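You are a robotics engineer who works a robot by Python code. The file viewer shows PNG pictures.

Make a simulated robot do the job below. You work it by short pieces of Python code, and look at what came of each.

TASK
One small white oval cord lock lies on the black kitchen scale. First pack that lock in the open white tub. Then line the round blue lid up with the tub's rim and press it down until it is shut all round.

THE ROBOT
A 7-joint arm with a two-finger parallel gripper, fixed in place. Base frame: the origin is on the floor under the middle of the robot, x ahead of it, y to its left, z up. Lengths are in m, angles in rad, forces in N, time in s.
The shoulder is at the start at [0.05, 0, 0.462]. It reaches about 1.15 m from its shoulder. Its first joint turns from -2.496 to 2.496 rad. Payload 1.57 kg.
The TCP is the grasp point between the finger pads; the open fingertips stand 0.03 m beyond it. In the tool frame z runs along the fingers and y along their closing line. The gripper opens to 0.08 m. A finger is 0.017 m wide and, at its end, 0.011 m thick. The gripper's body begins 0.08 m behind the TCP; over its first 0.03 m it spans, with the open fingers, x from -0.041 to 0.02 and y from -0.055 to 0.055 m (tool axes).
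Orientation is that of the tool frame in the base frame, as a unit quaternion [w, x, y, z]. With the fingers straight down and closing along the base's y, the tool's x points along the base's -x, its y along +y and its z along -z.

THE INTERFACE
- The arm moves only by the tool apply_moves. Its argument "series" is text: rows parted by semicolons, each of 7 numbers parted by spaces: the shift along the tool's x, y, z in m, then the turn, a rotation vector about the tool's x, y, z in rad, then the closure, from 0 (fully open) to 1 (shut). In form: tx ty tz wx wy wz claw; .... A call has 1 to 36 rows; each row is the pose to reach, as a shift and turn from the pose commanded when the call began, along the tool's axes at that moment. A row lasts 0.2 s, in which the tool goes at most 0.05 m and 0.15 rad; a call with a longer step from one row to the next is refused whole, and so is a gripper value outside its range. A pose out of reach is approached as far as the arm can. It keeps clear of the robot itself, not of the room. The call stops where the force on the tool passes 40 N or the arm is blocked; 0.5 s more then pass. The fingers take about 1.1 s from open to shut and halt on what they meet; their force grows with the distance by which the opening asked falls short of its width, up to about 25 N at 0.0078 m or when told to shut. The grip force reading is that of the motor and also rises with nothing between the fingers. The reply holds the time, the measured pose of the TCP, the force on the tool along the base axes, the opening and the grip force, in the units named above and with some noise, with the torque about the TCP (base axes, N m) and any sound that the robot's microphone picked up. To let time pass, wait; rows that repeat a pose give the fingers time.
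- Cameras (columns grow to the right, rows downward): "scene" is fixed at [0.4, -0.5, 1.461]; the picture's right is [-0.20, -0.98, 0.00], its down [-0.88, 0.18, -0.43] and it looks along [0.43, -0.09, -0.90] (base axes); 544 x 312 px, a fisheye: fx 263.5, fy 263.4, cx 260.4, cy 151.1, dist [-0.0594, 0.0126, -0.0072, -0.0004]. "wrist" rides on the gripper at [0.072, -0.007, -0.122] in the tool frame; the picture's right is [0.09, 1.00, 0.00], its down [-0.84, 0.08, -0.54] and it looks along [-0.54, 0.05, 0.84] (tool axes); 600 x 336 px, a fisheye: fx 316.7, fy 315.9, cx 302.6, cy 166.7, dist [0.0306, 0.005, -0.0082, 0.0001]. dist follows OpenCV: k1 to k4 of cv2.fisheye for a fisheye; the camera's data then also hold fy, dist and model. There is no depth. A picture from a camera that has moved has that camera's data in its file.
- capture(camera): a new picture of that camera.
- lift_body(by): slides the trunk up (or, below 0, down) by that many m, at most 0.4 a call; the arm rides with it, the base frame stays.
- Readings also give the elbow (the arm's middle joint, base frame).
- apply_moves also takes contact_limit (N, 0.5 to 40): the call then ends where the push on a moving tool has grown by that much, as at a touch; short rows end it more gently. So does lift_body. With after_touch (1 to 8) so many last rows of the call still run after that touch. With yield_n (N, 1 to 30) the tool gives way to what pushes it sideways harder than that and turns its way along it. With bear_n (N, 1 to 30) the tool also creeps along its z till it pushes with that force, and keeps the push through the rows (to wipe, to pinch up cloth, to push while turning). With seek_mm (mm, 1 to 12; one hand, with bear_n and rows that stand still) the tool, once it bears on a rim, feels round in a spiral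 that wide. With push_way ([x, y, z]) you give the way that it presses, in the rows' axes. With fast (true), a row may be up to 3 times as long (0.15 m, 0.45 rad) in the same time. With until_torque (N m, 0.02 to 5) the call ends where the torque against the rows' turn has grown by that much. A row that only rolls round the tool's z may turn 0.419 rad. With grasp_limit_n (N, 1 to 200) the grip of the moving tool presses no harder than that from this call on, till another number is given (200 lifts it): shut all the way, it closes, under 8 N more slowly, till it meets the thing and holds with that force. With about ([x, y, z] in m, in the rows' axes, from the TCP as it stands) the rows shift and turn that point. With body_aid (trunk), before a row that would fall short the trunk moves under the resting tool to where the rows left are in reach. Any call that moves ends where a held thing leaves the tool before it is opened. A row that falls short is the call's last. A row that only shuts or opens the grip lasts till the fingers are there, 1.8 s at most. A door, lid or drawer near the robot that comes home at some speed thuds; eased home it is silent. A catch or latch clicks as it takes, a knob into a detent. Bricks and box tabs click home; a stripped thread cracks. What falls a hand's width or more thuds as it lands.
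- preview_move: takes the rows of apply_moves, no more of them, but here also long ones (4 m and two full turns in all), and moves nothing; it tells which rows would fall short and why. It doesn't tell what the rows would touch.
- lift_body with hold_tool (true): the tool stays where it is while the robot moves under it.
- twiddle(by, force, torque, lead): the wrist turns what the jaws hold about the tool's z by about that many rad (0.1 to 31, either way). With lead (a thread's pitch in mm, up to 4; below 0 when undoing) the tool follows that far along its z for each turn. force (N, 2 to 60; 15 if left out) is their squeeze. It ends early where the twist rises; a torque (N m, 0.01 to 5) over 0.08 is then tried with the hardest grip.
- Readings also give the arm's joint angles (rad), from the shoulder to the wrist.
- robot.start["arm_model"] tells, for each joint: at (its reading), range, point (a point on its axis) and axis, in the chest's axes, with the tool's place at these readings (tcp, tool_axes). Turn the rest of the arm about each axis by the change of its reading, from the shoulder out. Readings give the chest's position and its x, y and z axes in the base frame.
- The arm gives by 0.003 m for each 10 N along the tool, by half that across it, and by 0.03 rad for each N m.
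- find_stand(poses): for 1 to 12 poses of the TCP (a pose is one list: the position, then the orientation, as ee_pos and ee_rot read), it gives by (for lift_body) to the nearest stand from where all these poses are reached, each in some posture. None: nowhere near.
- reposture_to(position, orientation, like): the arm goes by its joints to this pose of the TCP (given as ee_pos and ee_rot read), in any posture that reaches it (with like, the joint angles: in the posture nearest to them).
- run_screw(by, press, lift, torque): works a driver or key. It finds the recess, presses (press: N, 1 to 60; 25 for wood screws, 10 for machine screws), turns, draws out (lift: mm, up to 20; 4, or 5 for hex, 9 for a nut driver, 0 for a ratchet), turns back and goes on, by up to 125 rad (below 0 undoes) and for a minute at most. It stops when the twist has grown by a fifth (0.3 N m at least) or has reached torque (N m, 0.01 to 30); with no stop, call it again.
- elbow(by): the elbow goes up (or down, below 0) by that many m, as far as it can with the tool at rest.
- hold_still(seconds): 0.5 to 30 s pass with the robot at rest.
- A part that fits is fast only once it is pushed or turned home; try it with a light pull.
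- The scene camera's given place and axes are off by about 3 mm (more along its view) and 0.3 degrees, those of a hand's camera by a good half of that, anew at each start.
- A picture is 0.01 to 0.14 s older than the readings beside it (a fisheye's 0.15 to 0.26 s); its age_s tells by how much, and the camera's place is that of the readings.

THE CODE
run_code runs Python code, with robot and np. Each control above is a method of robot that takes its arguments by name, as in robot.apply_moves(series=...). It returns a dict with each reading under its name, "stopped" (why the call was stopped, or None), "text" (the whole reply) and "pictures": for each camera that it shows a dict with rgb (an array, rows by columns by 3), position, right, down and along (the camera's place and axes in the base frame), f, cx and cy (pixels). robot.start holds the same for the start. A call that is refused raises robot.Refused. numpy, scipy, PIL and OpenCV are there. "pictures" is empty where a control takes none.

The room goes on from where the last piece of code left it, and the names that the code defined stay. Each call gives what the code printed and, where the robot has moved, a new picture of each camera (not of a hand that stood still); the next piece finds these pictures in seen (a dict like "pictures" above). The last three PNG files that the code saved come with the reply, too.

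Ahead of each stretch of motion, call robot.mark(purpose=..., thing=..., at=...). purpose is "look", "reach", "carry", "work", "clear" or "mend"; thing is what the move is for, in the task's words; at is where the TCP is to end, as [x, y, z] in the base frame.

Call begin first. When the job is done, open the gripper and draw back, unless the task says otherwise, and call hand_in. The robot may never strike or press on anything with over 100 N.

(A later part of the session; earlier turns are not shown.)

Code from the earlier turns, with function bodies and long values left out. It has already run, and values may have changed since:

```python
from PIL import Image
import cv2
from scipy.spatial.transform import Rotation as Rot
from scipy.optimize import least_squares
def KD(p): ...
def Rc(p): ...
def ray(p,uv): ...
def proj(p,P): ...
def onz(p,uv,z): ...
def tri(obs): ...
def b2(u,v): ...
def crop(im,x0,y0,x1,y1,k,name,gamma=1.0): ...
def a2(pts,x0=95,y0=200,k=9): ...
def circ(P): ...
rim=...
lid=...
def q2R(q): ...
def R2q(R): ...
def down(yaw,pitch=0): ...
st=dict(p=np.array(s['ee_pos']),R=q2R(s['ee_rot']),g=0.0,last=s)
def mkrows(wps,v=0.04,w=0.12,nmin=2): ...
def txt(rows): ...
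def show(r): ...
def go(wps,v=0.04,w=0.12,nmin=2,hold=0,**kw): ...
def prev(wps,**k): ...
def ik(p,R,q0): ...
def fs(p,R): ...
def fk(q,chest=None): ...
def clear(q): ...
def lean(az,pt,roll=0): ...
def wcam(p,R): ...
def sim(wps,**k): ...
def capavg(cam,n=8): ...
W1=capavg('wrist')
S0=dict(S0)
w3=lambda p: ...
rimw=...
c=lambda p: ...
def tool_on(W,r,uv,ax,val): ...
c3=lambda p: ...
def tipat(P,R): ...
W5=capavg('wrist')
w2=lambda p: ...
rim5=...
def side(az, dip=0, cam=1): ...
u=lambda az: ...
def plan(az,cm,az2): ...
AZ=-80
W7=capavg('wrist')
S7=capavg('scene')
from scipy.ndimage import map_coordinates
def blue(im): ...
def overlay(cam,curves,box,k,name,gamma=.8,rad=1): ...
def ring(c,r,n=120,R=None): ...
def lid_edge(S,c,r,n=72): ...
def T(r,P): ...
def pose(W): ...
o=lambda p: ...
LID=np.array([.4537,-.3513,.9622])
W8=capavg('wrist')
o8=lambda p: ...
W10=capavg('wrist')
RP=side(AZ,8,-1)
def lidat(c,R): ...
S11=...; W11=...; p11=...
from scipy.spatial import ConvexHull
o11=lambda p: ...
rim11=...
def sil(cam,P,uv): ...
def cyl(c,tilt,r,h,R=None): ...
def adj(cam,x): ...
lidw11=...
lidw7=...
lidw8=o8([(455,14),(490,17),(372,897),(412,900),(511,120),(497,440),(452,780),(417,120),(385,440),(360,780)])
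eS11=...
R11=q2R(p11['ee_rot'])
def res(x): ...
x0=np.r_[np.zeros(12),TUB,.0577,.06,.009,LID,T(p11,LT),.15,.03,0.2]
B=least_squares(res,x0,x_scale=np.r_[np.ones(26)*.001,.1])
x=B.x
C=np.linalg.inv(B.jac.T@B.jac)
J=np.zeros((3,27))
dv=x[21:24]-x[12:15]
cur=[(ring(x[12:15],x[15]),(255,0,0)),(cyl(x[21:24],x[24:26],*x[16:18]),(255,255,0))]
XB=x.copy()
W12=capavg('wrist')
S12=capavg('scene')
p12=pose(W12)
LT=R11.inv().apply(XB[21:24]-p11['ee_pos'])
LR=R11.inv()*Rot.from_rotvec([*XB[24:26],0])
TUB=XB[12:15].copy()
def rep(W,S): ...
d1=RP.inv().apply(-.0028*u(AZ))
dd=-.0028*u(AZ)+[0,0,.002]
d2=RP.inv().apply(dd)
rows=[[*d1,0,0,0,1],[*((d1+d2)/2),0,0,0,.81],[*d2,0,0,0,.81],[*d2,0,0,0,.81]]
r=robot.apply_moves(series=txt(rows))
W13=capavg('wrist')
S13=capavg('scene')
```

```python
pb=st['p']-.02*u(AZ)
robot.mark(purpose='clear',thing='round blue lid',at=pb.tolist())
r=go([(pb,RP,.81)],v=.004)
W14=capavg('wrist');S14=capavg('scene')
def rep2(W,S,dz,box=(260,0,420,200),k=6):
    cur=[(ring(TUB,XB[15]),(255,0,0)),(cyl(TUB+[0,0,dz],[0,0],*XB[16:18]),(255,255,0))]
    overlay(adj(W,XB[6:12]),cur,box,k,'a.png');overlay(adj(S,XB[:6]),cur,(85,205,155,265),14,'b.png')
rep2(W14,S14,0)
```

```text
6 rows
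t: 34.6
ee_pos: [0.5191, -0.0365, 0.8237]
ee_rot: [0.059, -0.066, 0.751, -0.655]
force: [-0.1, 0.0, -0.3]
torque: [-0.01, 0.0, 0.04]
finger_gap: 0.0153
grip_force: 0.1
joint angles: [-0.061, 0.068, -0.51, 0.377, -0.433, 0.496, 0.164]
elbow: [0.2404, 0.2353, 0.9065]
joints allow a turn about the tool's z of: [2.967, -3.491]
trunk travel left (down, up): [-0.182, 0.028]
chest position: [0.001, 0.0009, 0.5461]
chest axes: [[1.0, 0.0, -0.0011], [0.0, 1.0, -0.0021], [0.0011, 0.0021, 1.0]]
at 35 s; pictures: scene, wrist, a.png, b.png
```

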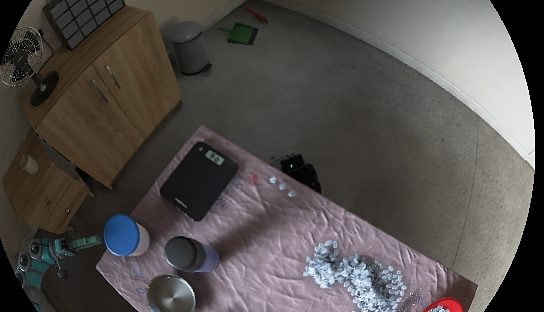

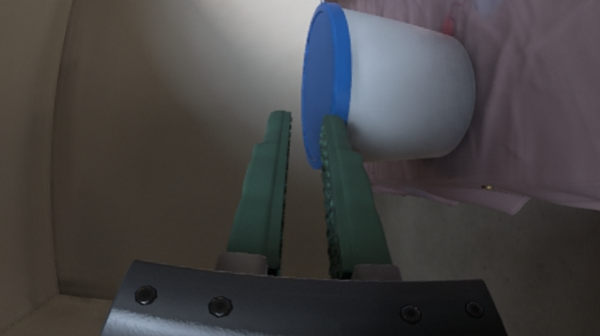

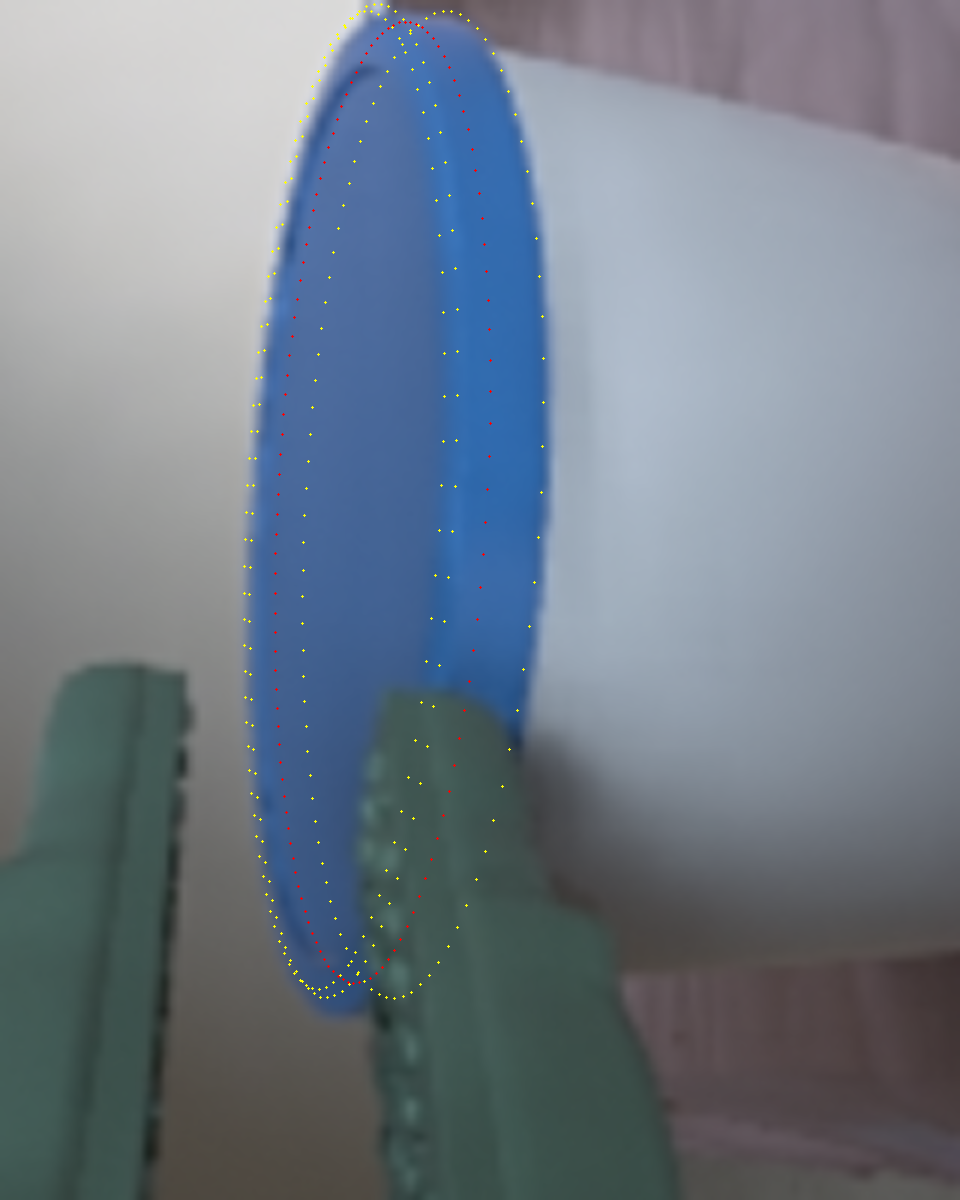

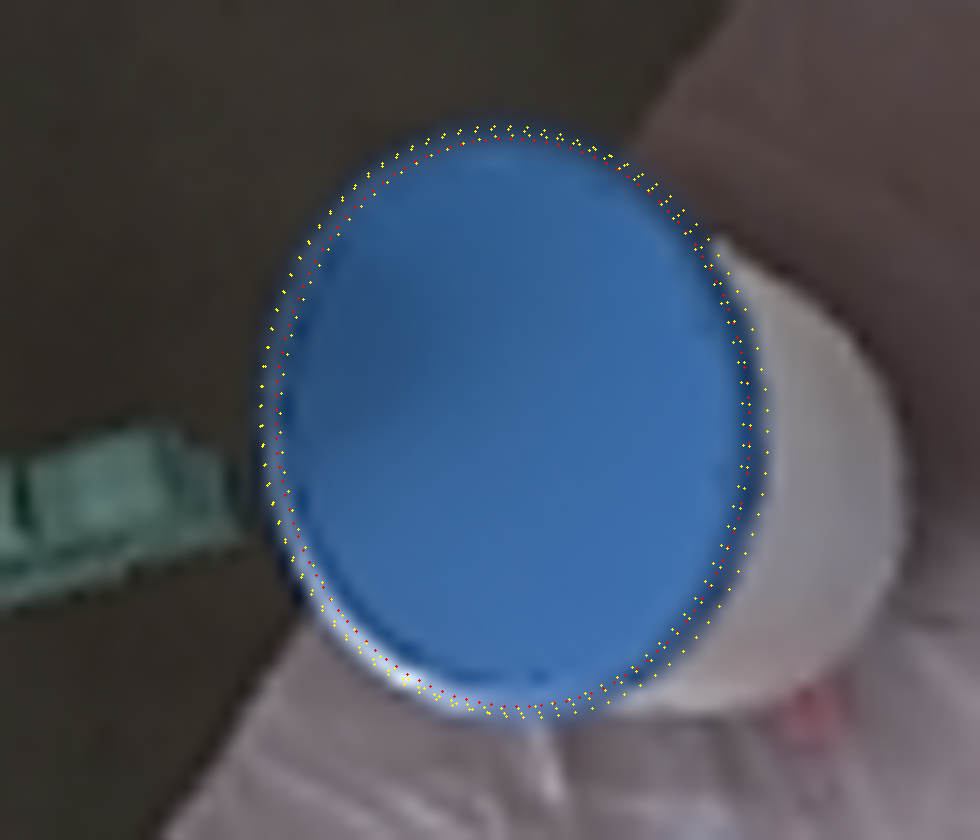

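```python
RQ=down(-15,7);Rm=lean(-60,45,-50)
tip=lambda P,R:np.array(P)-R.apply([0,0,.029])
PC=np.array([.5375,-.135,.805])
wp=[(tip([.527,-.075,.845],lean(-75,68,-75)),lean(-75,68,-75),.81),(tip([.533,-.11,.85],Rm),Rm,.81),(tip(PC+[.003,0,.012],RQ),RQ,.81)]
pv=prev(wp,w=.135)
if 'every row' in pv['text']:
    robot.mark(purpose='reach',thing='round blue lid',at=wp[-1][0].tolist())
    r=go(wp,w=.135)
    W15=capavg('wrist');S15=capavg('scene');print(pose(W15));rep2(W15,S15,0,(150,0,470,250),4)
```

```text
14 every row is in reach
14 rows
t: 38.0
ee_pos: [0.5364, -0.1369, 0.8478]
ee_rot: [0.062, 0.131, 0.989, -0.006]
force: [0.0, 1.0, 0.1]
torque: [0.01, 0.03, 0.02]
finger_gap: 0.0153
grip_force: 0.1
joint angles: [0.024, 0.115, 0.113, 0.164, -0.25, 0.663, 0.028]
elbow: [0.2767, -0.0742, 1.05]
joints allow a turn about the tool's z of: [2.967, -2.967]
trunk travel left (down, up): [-0.182, 0.028]
chest position: [0.0016, 0.0004, 0.5452]
chest axes: [[1.0, 0.0, -0.0014], [0.0, 1.0, -0.0004], [0.0014, 0.0004, 1.0]]
{'ee_pos': array([ 0.5371, -0.1364,  0.8485]), 'ee_rot': [0.0611549235037307, 0.12929227131703055, 0.9896879221233382, -0.0078358606499476]}
at 38 s; pictures: scene, wrist, a.png, b.png
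```

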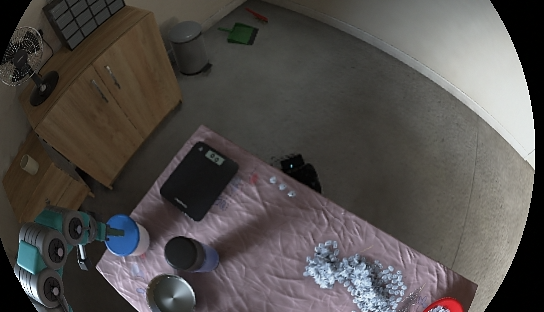

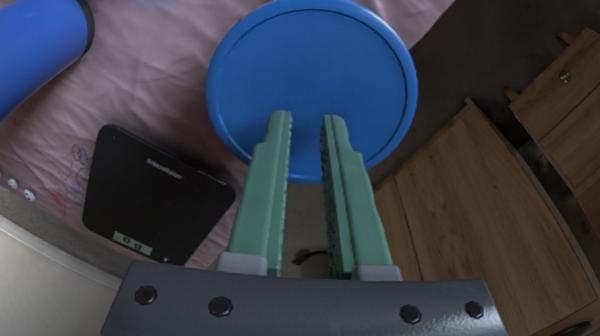

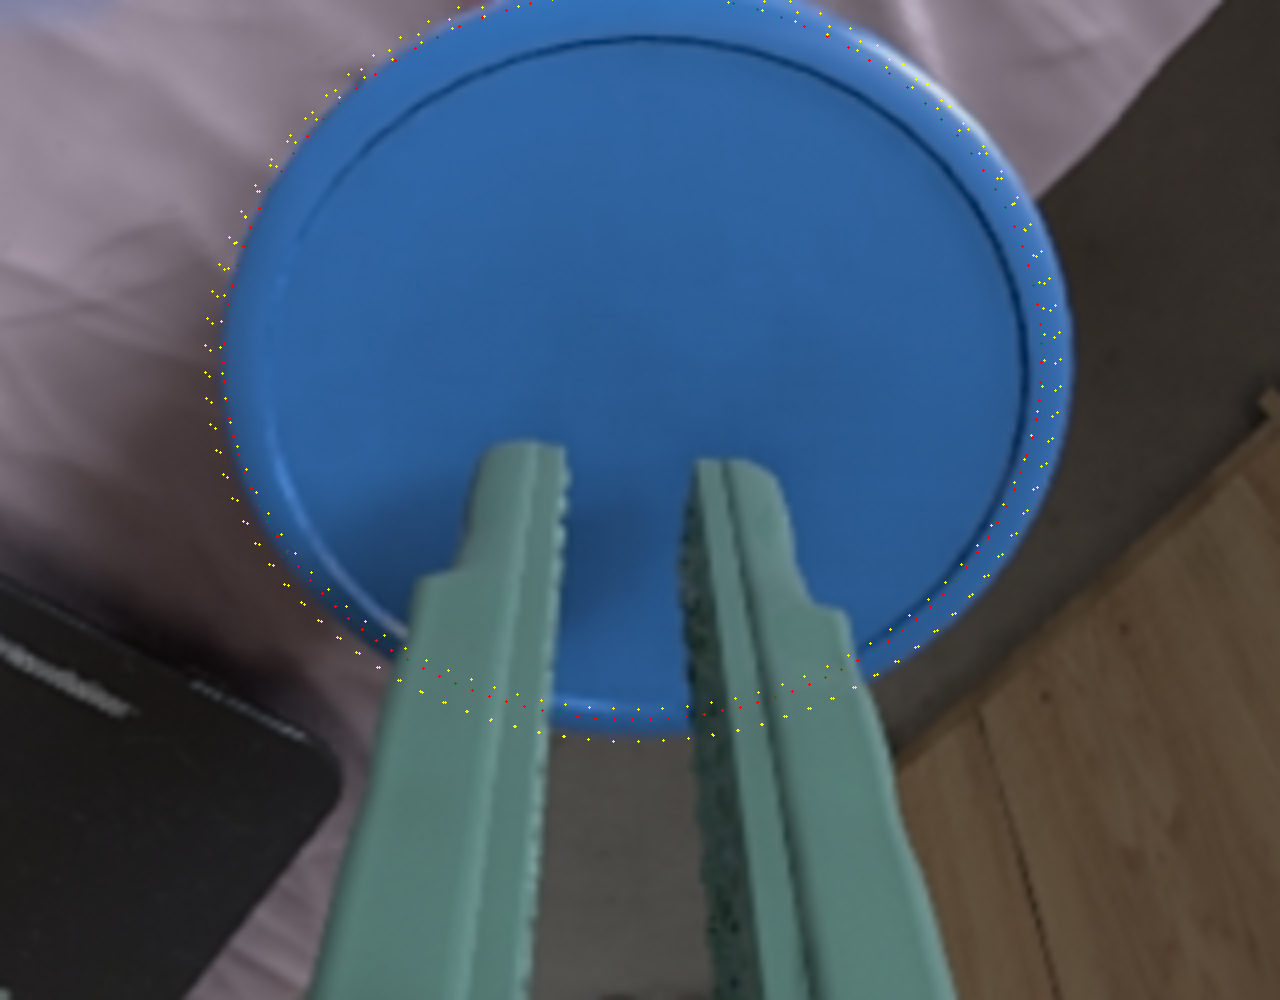

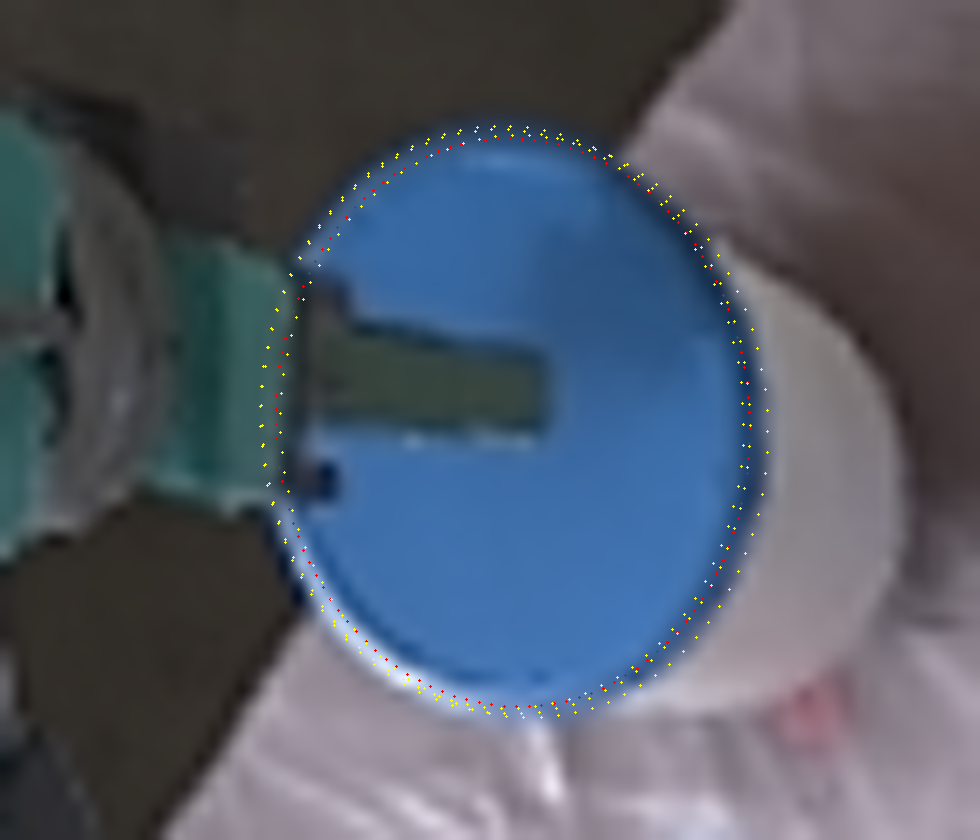

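```python
pt=st['p']+[.001,.003,-.018]
robot.mark(purpose='work',thing='round blue lid',at=(pt+[0,0,-.003]).tolist())
def vrows(ds,g): return txt([[*st['R'].inv().apply(d),0,0,0,g] for d in ds])
ds=[[.0005,.0015,-.004],[.001,.003,-.008]]+[[.001,.003,-z/1000] for z in np.arange(10,22,1.)]
r=robot.apply_moves(series=vrows(ds,.81),contact_limit=2.5);print(r['text'])
W16=capavg('wrist');S16=capavg('scene');print(pose(W16))
ds=[[0,0,-z/1000] for z in np.arange(1,17,1.)]
r=robot.apply_moves(series=vrows(ds,.81),contact_limit=24);print(r['text'])
W17=capavg('wrist');S17=capavg('scene');print(pose(W17));st['last']=r
crop(W16['rgb'],150,0,470,250,4,'a.png');crop(W17['rgb'],150,0,470,250,4,'b.png')
```

```text
t: 39.9
ee_pos: [0.5359, -0.1335, 0.8348]
ee_rot: [0.062, 0.131, 0.989, -0.007]
force: [0.2, -0.2, -0.1]
torque: [0.0, -0.01, 0.02]
finger_gap: 0.0153
grip_force: 0.0
joint angles: [0.024, 0.108, 0.113, 0.187, -0.248, 0.642, 0.047]
elbow: [0.2757, -0.0744, 1.0488]
joints allow a turn about the tool's z of: [2.967, -2.967]
trunk travel left (down, up): [-0.181, 0.029]
chest position: [0.0015, 0.0004, 0.5451]
chest axes: [[1.0, 0.0, -0.0013], [0.0, 1.0, -0.0004], [0.0013, 0.0004, 1.0]]
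heard: snap
stopped in row 7: the force on the tool changed by as much as was asked; the commanded pose now lies on the row's line, as far along as the tool got
{'ee_pos': array([ 0.537 , -0.131 ,  0.8357]), 'ee_rot': [0.060422516717896294, 0.12946604753296073, 0.9897099840357588, -0.007861902416520208]}
t: 43.0
ee_pos: [0.5378, -0.1324, 0.8352]
ee_rot: [0.063, 0.13, 0.989, -0.007]
force: [2.9, -0.5, 5.0]
torque: [0.05, -0.07, -0.01]
finger_gap: 0.0153
grip_force: 0.2
joint angles: [0.024, 0.108, 0.113, 0.185, -0.246, 0.642, 0.045]
elbow: [0.2744, -0.073, 1.0475]
joints allow a turn about the tool's z of: [2.967, -2.967]
trunk travel left (down, up): [-0.181, 0.029]
chest position: [0.0015, 0.0005, 0.545]
chest axes: [[1.0, 0.0, -0.0011], [0.0, 1.0, -0.0005], [0.0011, 0.0005, 1.0]]
stopped in row 13: the force on the tool changed by as much as was asked; the commanded pose now lies on the row's line, as far along as the tool got
{'ee_pos': array([ 0.5392, -0.1303,  0.8348]), 'ee_rot': [0.062111149873845604, 0.12898647569442256, 0.9896636152036402, -0.008403742698473032]}
at 43 s; pictures: scene, wrist, a.png, b.png
```

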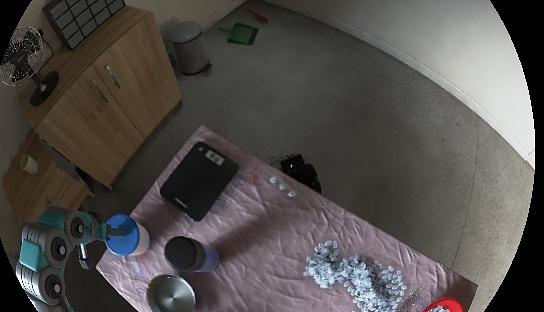

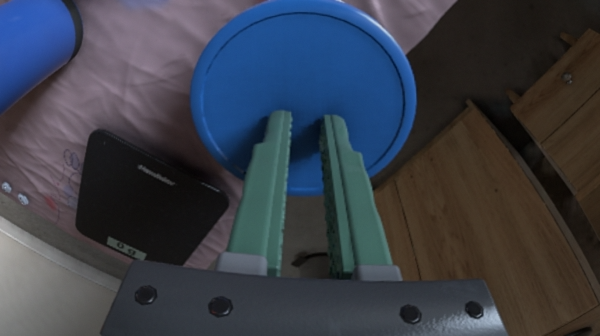

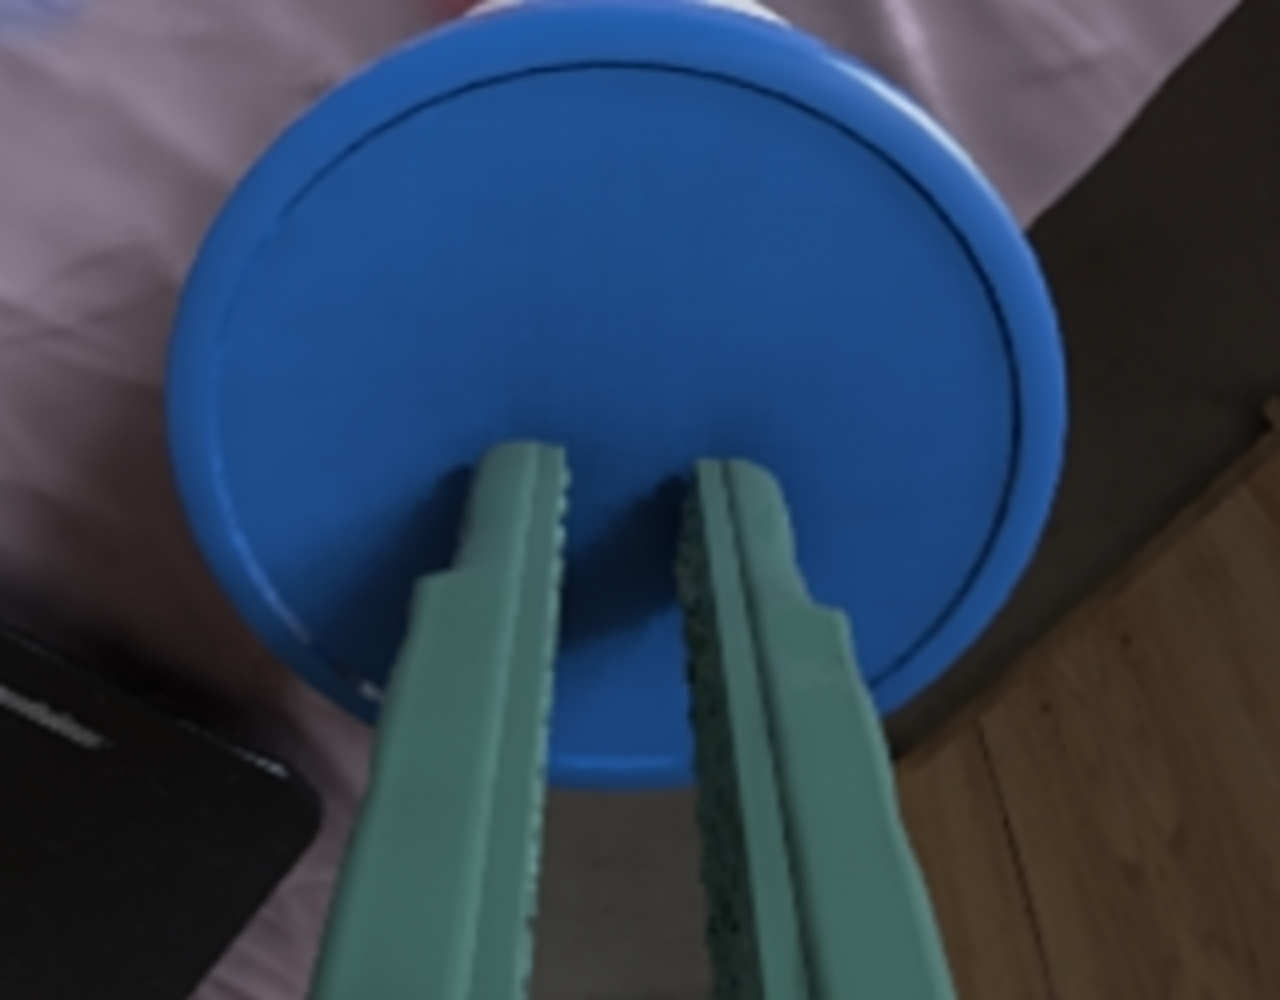

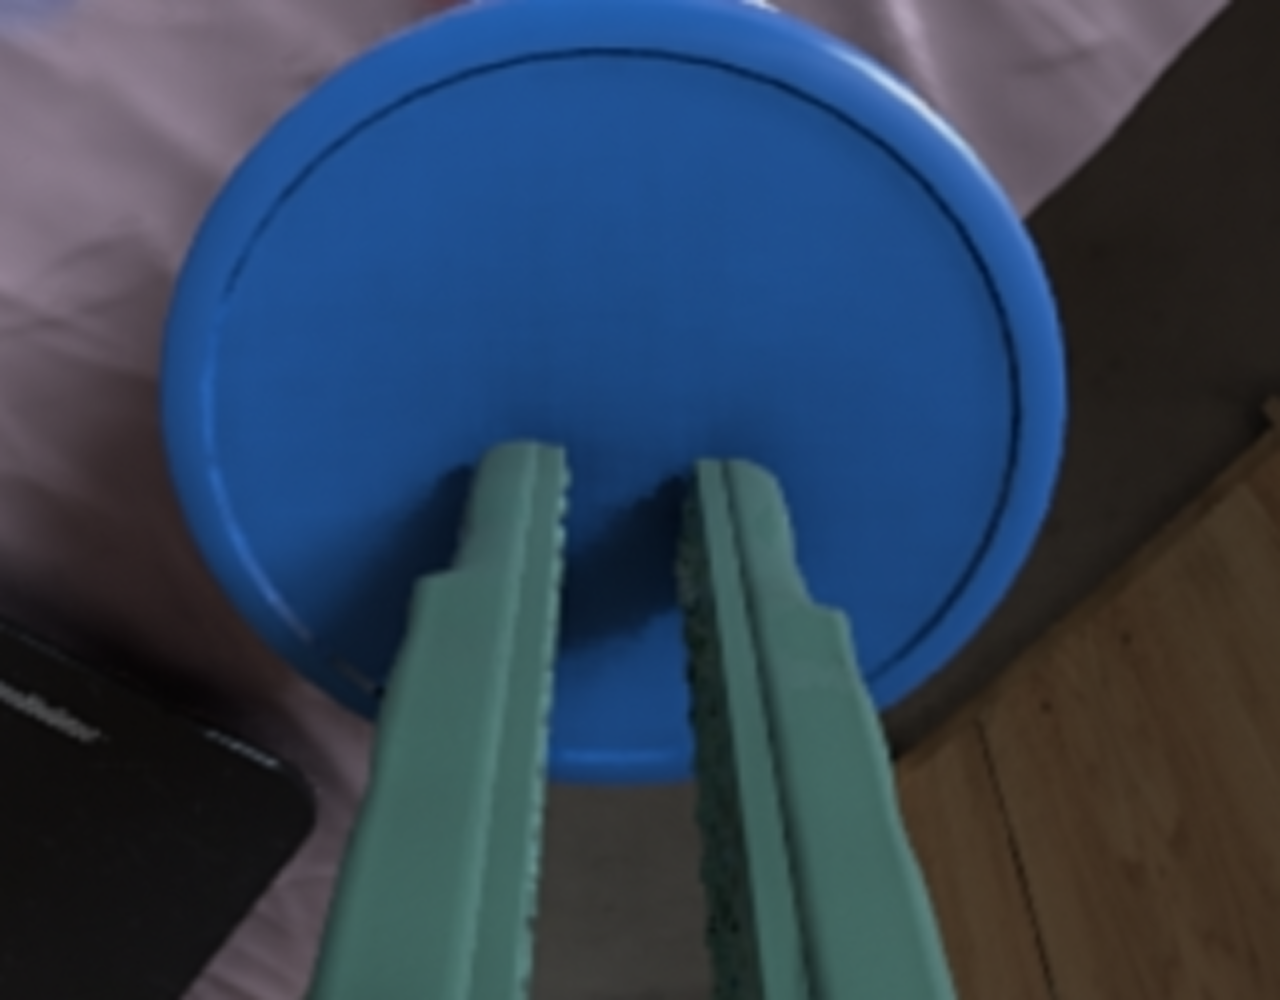

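```python
def edge_pts(cam,c,angs,span,fn=blue):
    Bm=fn(cam['rgb']);P=cyl(c,[0,0],*XB[16:18]);U=proj(cam,P);uc=U.mean(0);H=ConvexHull(U).equations;out=[]
    for a in np.radians(angs):
        d=np.array([np.cos(a),np.sin(a)]);k=H[:,:2]@d;t0=np.min(-(H[k>1e-6,:2]@uc+H[k>1e-6,2])/k[k>1e-6])
        t=t0+np.linspace(-span,span,201);pts=uc+t[:,None]*d
        v=map_coordinates(Bm,pts.T[::-1],order=1,mode='nearest');lo,hi=v[-20:].mean(),v[:20].mean()
        fr=np.clip((v-lo)/(hi-lo),0,1).mean();out.append(uc+(t0-span+2*span*fr)*d)
    return np.array(out)
angs=np.arange(-130,131,4)
for nm,S in[('14',S14),('15',S15),('16',S16),('17',S17)]:
    Sa=adj(S,XB[:6]);e=edge_pts(Sa,TUB,angs,4)
    f=least_squares(lambda x:sil(Sa,cyl(TUB+[x[0],0,x[1]],[0,0],XB[16]+x[2],XB[17]),e),[0,0,0],x_scale=.001);print(nm,'dx,dz,dr mm',f.x*1000,f.fun.std())
angs=np.r_[np.arange(-50,46,4),np.arange(138,232,4)]
for nm,W in[('15',W15),('16',W16),('17',W17)]:
    Wa=adj(W,XB[6:12]);e=edge_pts(Wa,TUB+[0,.002,0],angs,8)
    f=least_squares(lambda x:sil(Wa,cyl(TUB+x[:3],[0,0],XB[16],XB[17]),e),[0,0,0],x_scale=.001,loss='soft_l1');print(nm,'d mm',f.x*1000,f.fun.std())
ims=[cv2.resize(S['rgb'][208:262,100:155],None,fx=10,fy=10,interpolation=cv2.INTER_CUBIC) for S in(S15,S16,S17)]
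Image.fromarray(np.clip(np.vstack([np.hstack(ims)*1.5,np.hstack([128+4*(ims[1]-ims[0]),128+4*(ims[2]-ims[1]),128+4*(ims[2]-ims[0])])]),0,255).astype(np.uint8)).save('a.png')
```

```text
14 dx,dz,dr mm [-0.7986  1.8882 -1.3219] 0.17190332265160227
15 dx,dz,dr mm [-0.7682  1.7911 -1.4572] 0.2213755793402102
16 dx,dz,dr mm [-0.5324  1.1516 -1.2372] 0.2275184456435409
17 dx,dz,dr mm [ 0.2633  1.8945 -1.1658] 0.22311448053658253
15 d mm [ 0.8781  2.1977 -1.7424] 0.5930969382794566
16 d mm [ 0.4402  3.0007 -1.6662] 0.6231310331252716
17 d mm [ 1.1435  3.4303 -2.1498] 0.6306401039673398
at 43 s; pictures: a.png
```

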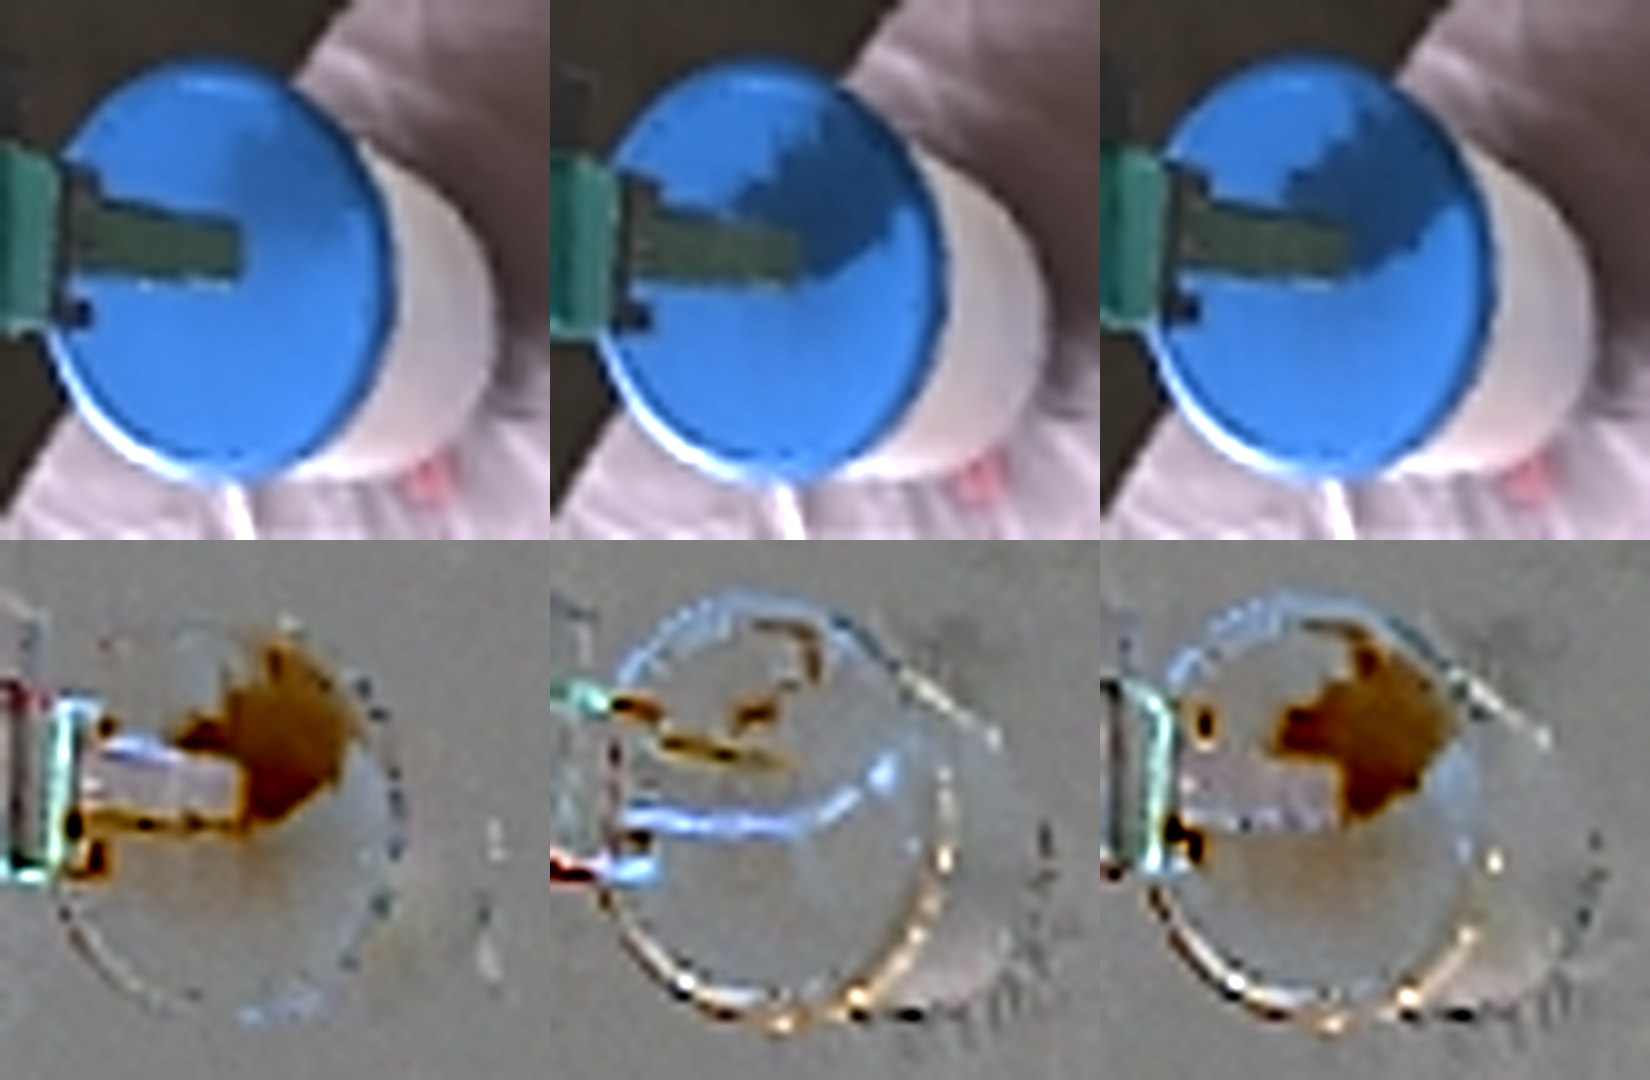

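```python
Wa=adj(W10,XB[6:12]);cx_=XB[18:20]
for uv in[(590,520),(597,400),(620,305)]:
    d=ray(Wa,o8(uv));h=np.linalg.norm(d[:2]);v=cx_-Wa['position'][:2];uu=d[:2]/h;off=uu[0]*v[1]-uu[1]*v[0]
    for rc in(.028,.031):
        L=v@uu+np.sqrt(max(rc**2-off**2,0));print(uv,round(off,4),rc,'cap top minus lid mid (mm)',1000*(Wa['position'][2]+d[2]/h*L-XB[20]))
# lid before the press, relative to the rim, same side view
o6=lambda p:a2(p,260,0,6)
Wa=adj(W13,XB[6:12]);e=o6([(445,42),(480,85),(505,170),(525,300),(533,420),(533,540),(526,650),(335,1025),(365,1075)])
f=least_squares(lambda x:np.r_[sil(Wa,ring(TUB+x,XB[15]),e),x*200],[0,0,0],x_scale=.001);print('rim',f.x*1000,f.fun.std())
Wa=adj(W14,XB[6:12]);e=o6([(385,13),(445,17),(495,50),(528,170),(548,330),(549,480),(538,630),(335,55),(300,140),(272,290),(254,470),(247,650),(252,820),(278,950),(310,1005),(345,1016)])
f=least_squares(lambda x:sil(Wa,cyl(TUB+x[:3],x[3:],*XB[16:18]),e),np.zeros(5),x_scale=[.001]*3+[.01]*2);print('lid',f.x[:3]*1000,np.degrees(f.x[3:]),f.fun.std())
```

```text
(590, 520) -0.0067 0.028 cap top minus lid mid (mm) 1.215924705596061
(590, 520) -0.0067 0.031 cap top minus lid mid (mm) 0.7939898878480678
(597, 400) 0.0097 0.028 cap top minus lid mid (mm) 2.1333094891617943
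(597, 400) 0.0097 0.031 cap top minus lid mid (mm) 1.7082120662156308
(620, 305) 0.0229 0.028 cap top minus lid mid (mm) 1.7661107400084308
(620, 305) 0.0229 0.031 cap top minus lid mid (mm) 1.0873564590219154
rim [ 1.5164 -1.665   0.2079] 0.2780870209840016
lid [ 0.218   2.983  -0.0439] [ 0.1846 -0.0949] 0.2705615772644543
at 43 s; pictures: none, as the robot has not moved
```

```python
st['p']=pose(W17)['ee_pos']+[0,0,-.001];st['R']=RQ
TC=np.array([.5388,-.1328,.80]);AH=-60;RH=down(AH,70)
hook=lambda rad,z,R=RH:np.r_[(TC-u(AH)*rad)[:2],z]-R.apply([-.0085,0,.03])
R1,R2=down(-24,19),down(-50,55)
wp=[(hook(.005,.826,R1),R1,.9),(hook(.068,.822,R2),R2,1),(hook(.070,.789),RH,1)]
pv=prev(wp,w=.13,v=.025);sim(wp,w=.13,v=.025)
if 'every row' in pv['text']:
    robot.mark(purpose='reach',thing='round blue lid',at=hook(.058,.79).tolist())
    r=go(wp,w=.13,v=.025)
    W18=capavg('wrist');S18=capavg('scene');p18=pose(W18);print(p18,T(p18,[-.0085,0,.03]));rep2(W18,S18,0,(180,0,440,220),5)
```

```text
12 every row is in reach
[ 0.536 -0.129  0.838] [ 0.02  0.1   0.11  0.2  -0.25  0.63  0.08] 0.0 (0.172, 0.196, 0.035) cam [ 0.448 -0.111  0.947]
[ 0.528 -0.126  0.847] [ 0.03  0.07  0.1   0.23 -0.26  0.59  0.17] 0.0 (0.175, 0.197, 0.044) cam [ 0.433 -0.099  0.949]
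[ 0.519 -0.121  0.851] [ 0.04  0.03  0.08  0.28 -0.28  0.53  0.29] 0.0 (0.182, 0.2, 0.048) cam [ 0.417 -0.082  0.942]
[ 0.511 -0.112  0.85 ] [ 0.04 -0.    0.05  0.33 -0.29  0.47  0.43] 0.0 (0.194, 0.206, 0.047) cam [ 0.405 -0.061  0.929]
[ 0.503 -0.098  0.847] [ 0.03 -0.03  0.    0.37 -0.3   0.42  0.58] 0.0 (0.211, 0.218, 0.044) cam [ 0.395 -0.035  0.913]
[ 0.497 -0.083  0.844] [-0.   -0.05 -0.07  0.41 -0.3   0.38  0.73] 0.0 (0.229, 0.232, 0.041) cam [ 0.389 -0.006  0.895]
[ 0.491 -0.068  0.84 ] [-0.05 -0.06 -0.15  0.44 -0.3   0.35  0.9 ] 0.0 (0.244, 0.246, 0.043) cam [0.386 0.02  0.877]
[ 0.487 -0.056  0.835] [-0.11 -0.07 -0.23  0.46 -0.29  0.33  1.06] 0.0 (0.255, 0.257, 0.047) cam [0.387 0.042 0.857]
[ 0.486 -0.05   0.83 ] [-0.17 -0.06 -0.32  0.47 -0.28  0.32  1.21] 0.0 (0.263, 0.263, 0.049) cam [0.392 0.056 0.836]
[ 0.486 -0.047  0.814] [-0.23 -0.05 -0.4   0.49 -0.27  0.31  1.37] 0.0 (0.273, 0.266, 0.044) cam [0.4   0.066 0.805]
[ 0.487 -0.045  0.798] [-0.28 -0.03 -0.47  0.51 -0.26  0.31  1.49] 0.0 (0.282, 0.268, 0.043) cam [0.409 0.071 0.777]
[ 0.488 -0.045  0.791] [-0.29 -0.02 -0.49  0.51 -0.26  0.31  1.54] 0.0 (0.286, 0.268, 0.043) cam [0.413 0.072 0.765]
12 rows
t: 48.1
ee_pos: [0.4853, -0.0472, 0.7902]
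ee_rot: [0.498, 0.409, 0.71, -0.285]
force: [0.4, -0.1, -0.7]
torque: [0.03, 0.0, -0.01]
finger_gap: 0.0
grip_force: 12.4
joint angles: [-0.499, -0.01, -0.176, 0.531, -0.951, 0.403, 1.974]
elbow: [0.1565, 0.1401, 0.9967]
joints allow a turn about the tool's z of: [0.0, -5.061]
trunk travel left (down, up): [-0.181, 0.029]
chest position: [0.0004, 0.0008, 0.5456]
chest axes: [[1.0, 0.0, -0.0005], [0.0, 1.0, -0.0017], [0.0005, 0.0017, 1.0]]
{'ee_pos': array([ 0.4867, -0.0462,  0.7916]), 'ee_rot': [0.4971457592722205, 0.409993004925834, 0.7096258639048696, -0.28492624173073283]} [ 0.5023 -0.0731  0.7892]
at 48 s; pictures: scene, wrist, a.png, b.png
```

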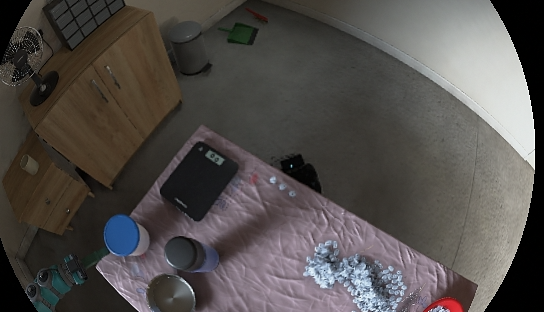

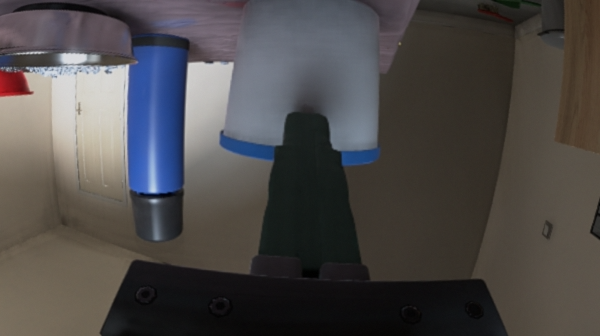

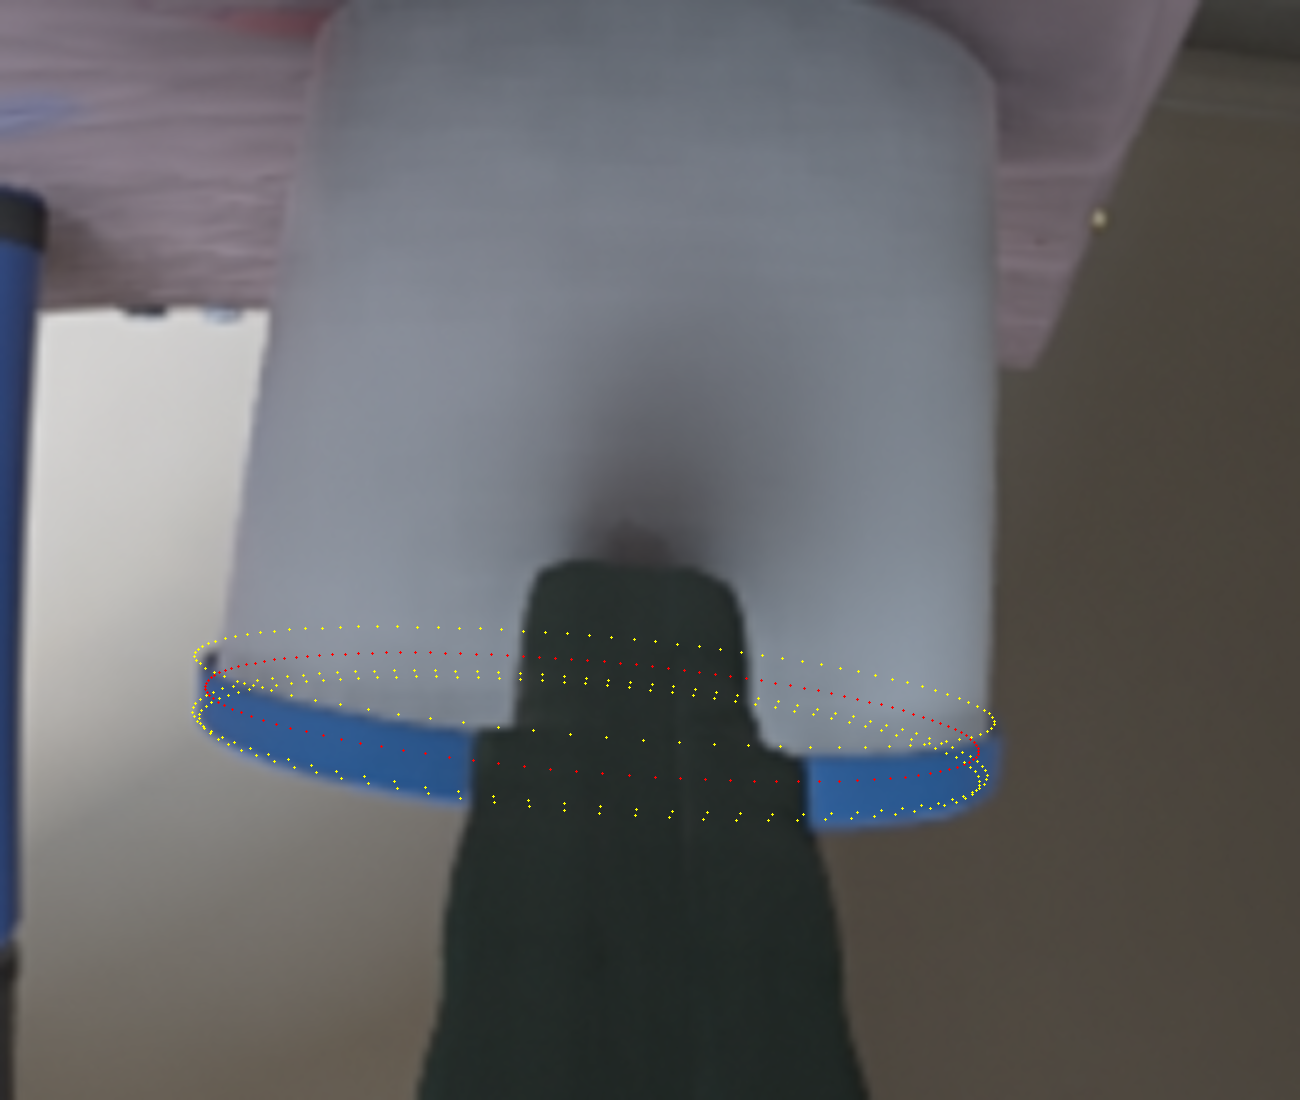

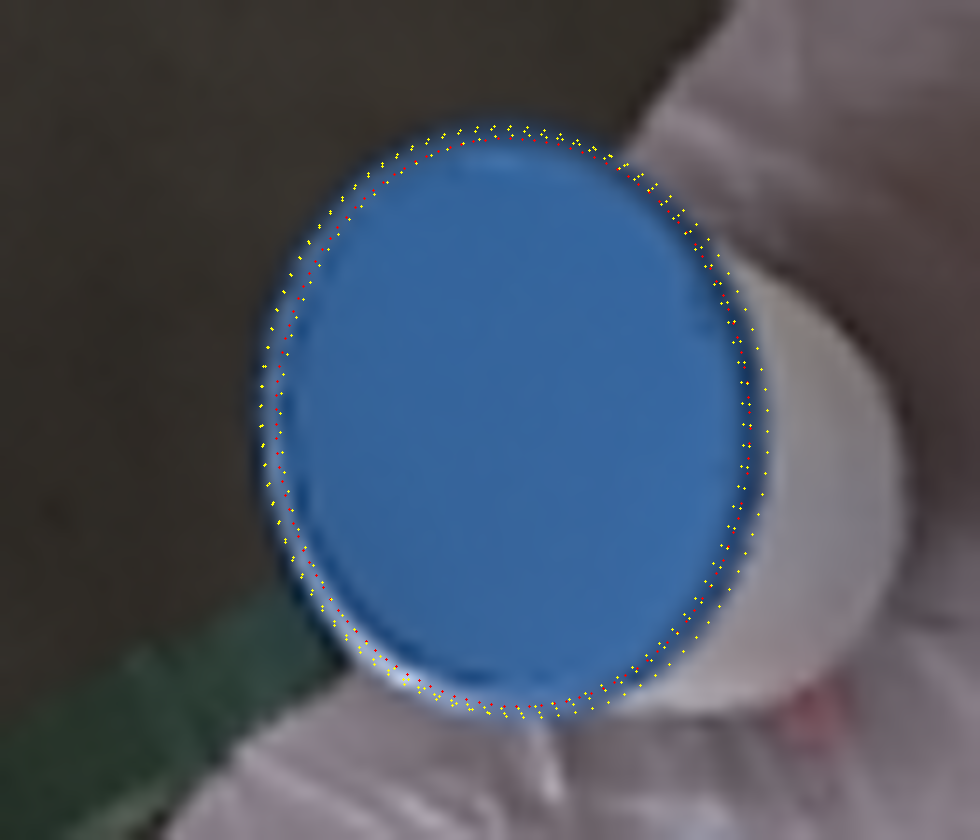

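```python
W18=capavg('wrist',16)
crop(W18['rgb'],210,110,290,175,16,'a.png',.7);crop(W18['rgb'],325,110,405,175,16,'b.png',.7)
crop(W18['rgb'],110,0,410,250,5,'c.png',.7)
```

```text
at 48 s; pictures: a.png, b.png, c.png
```

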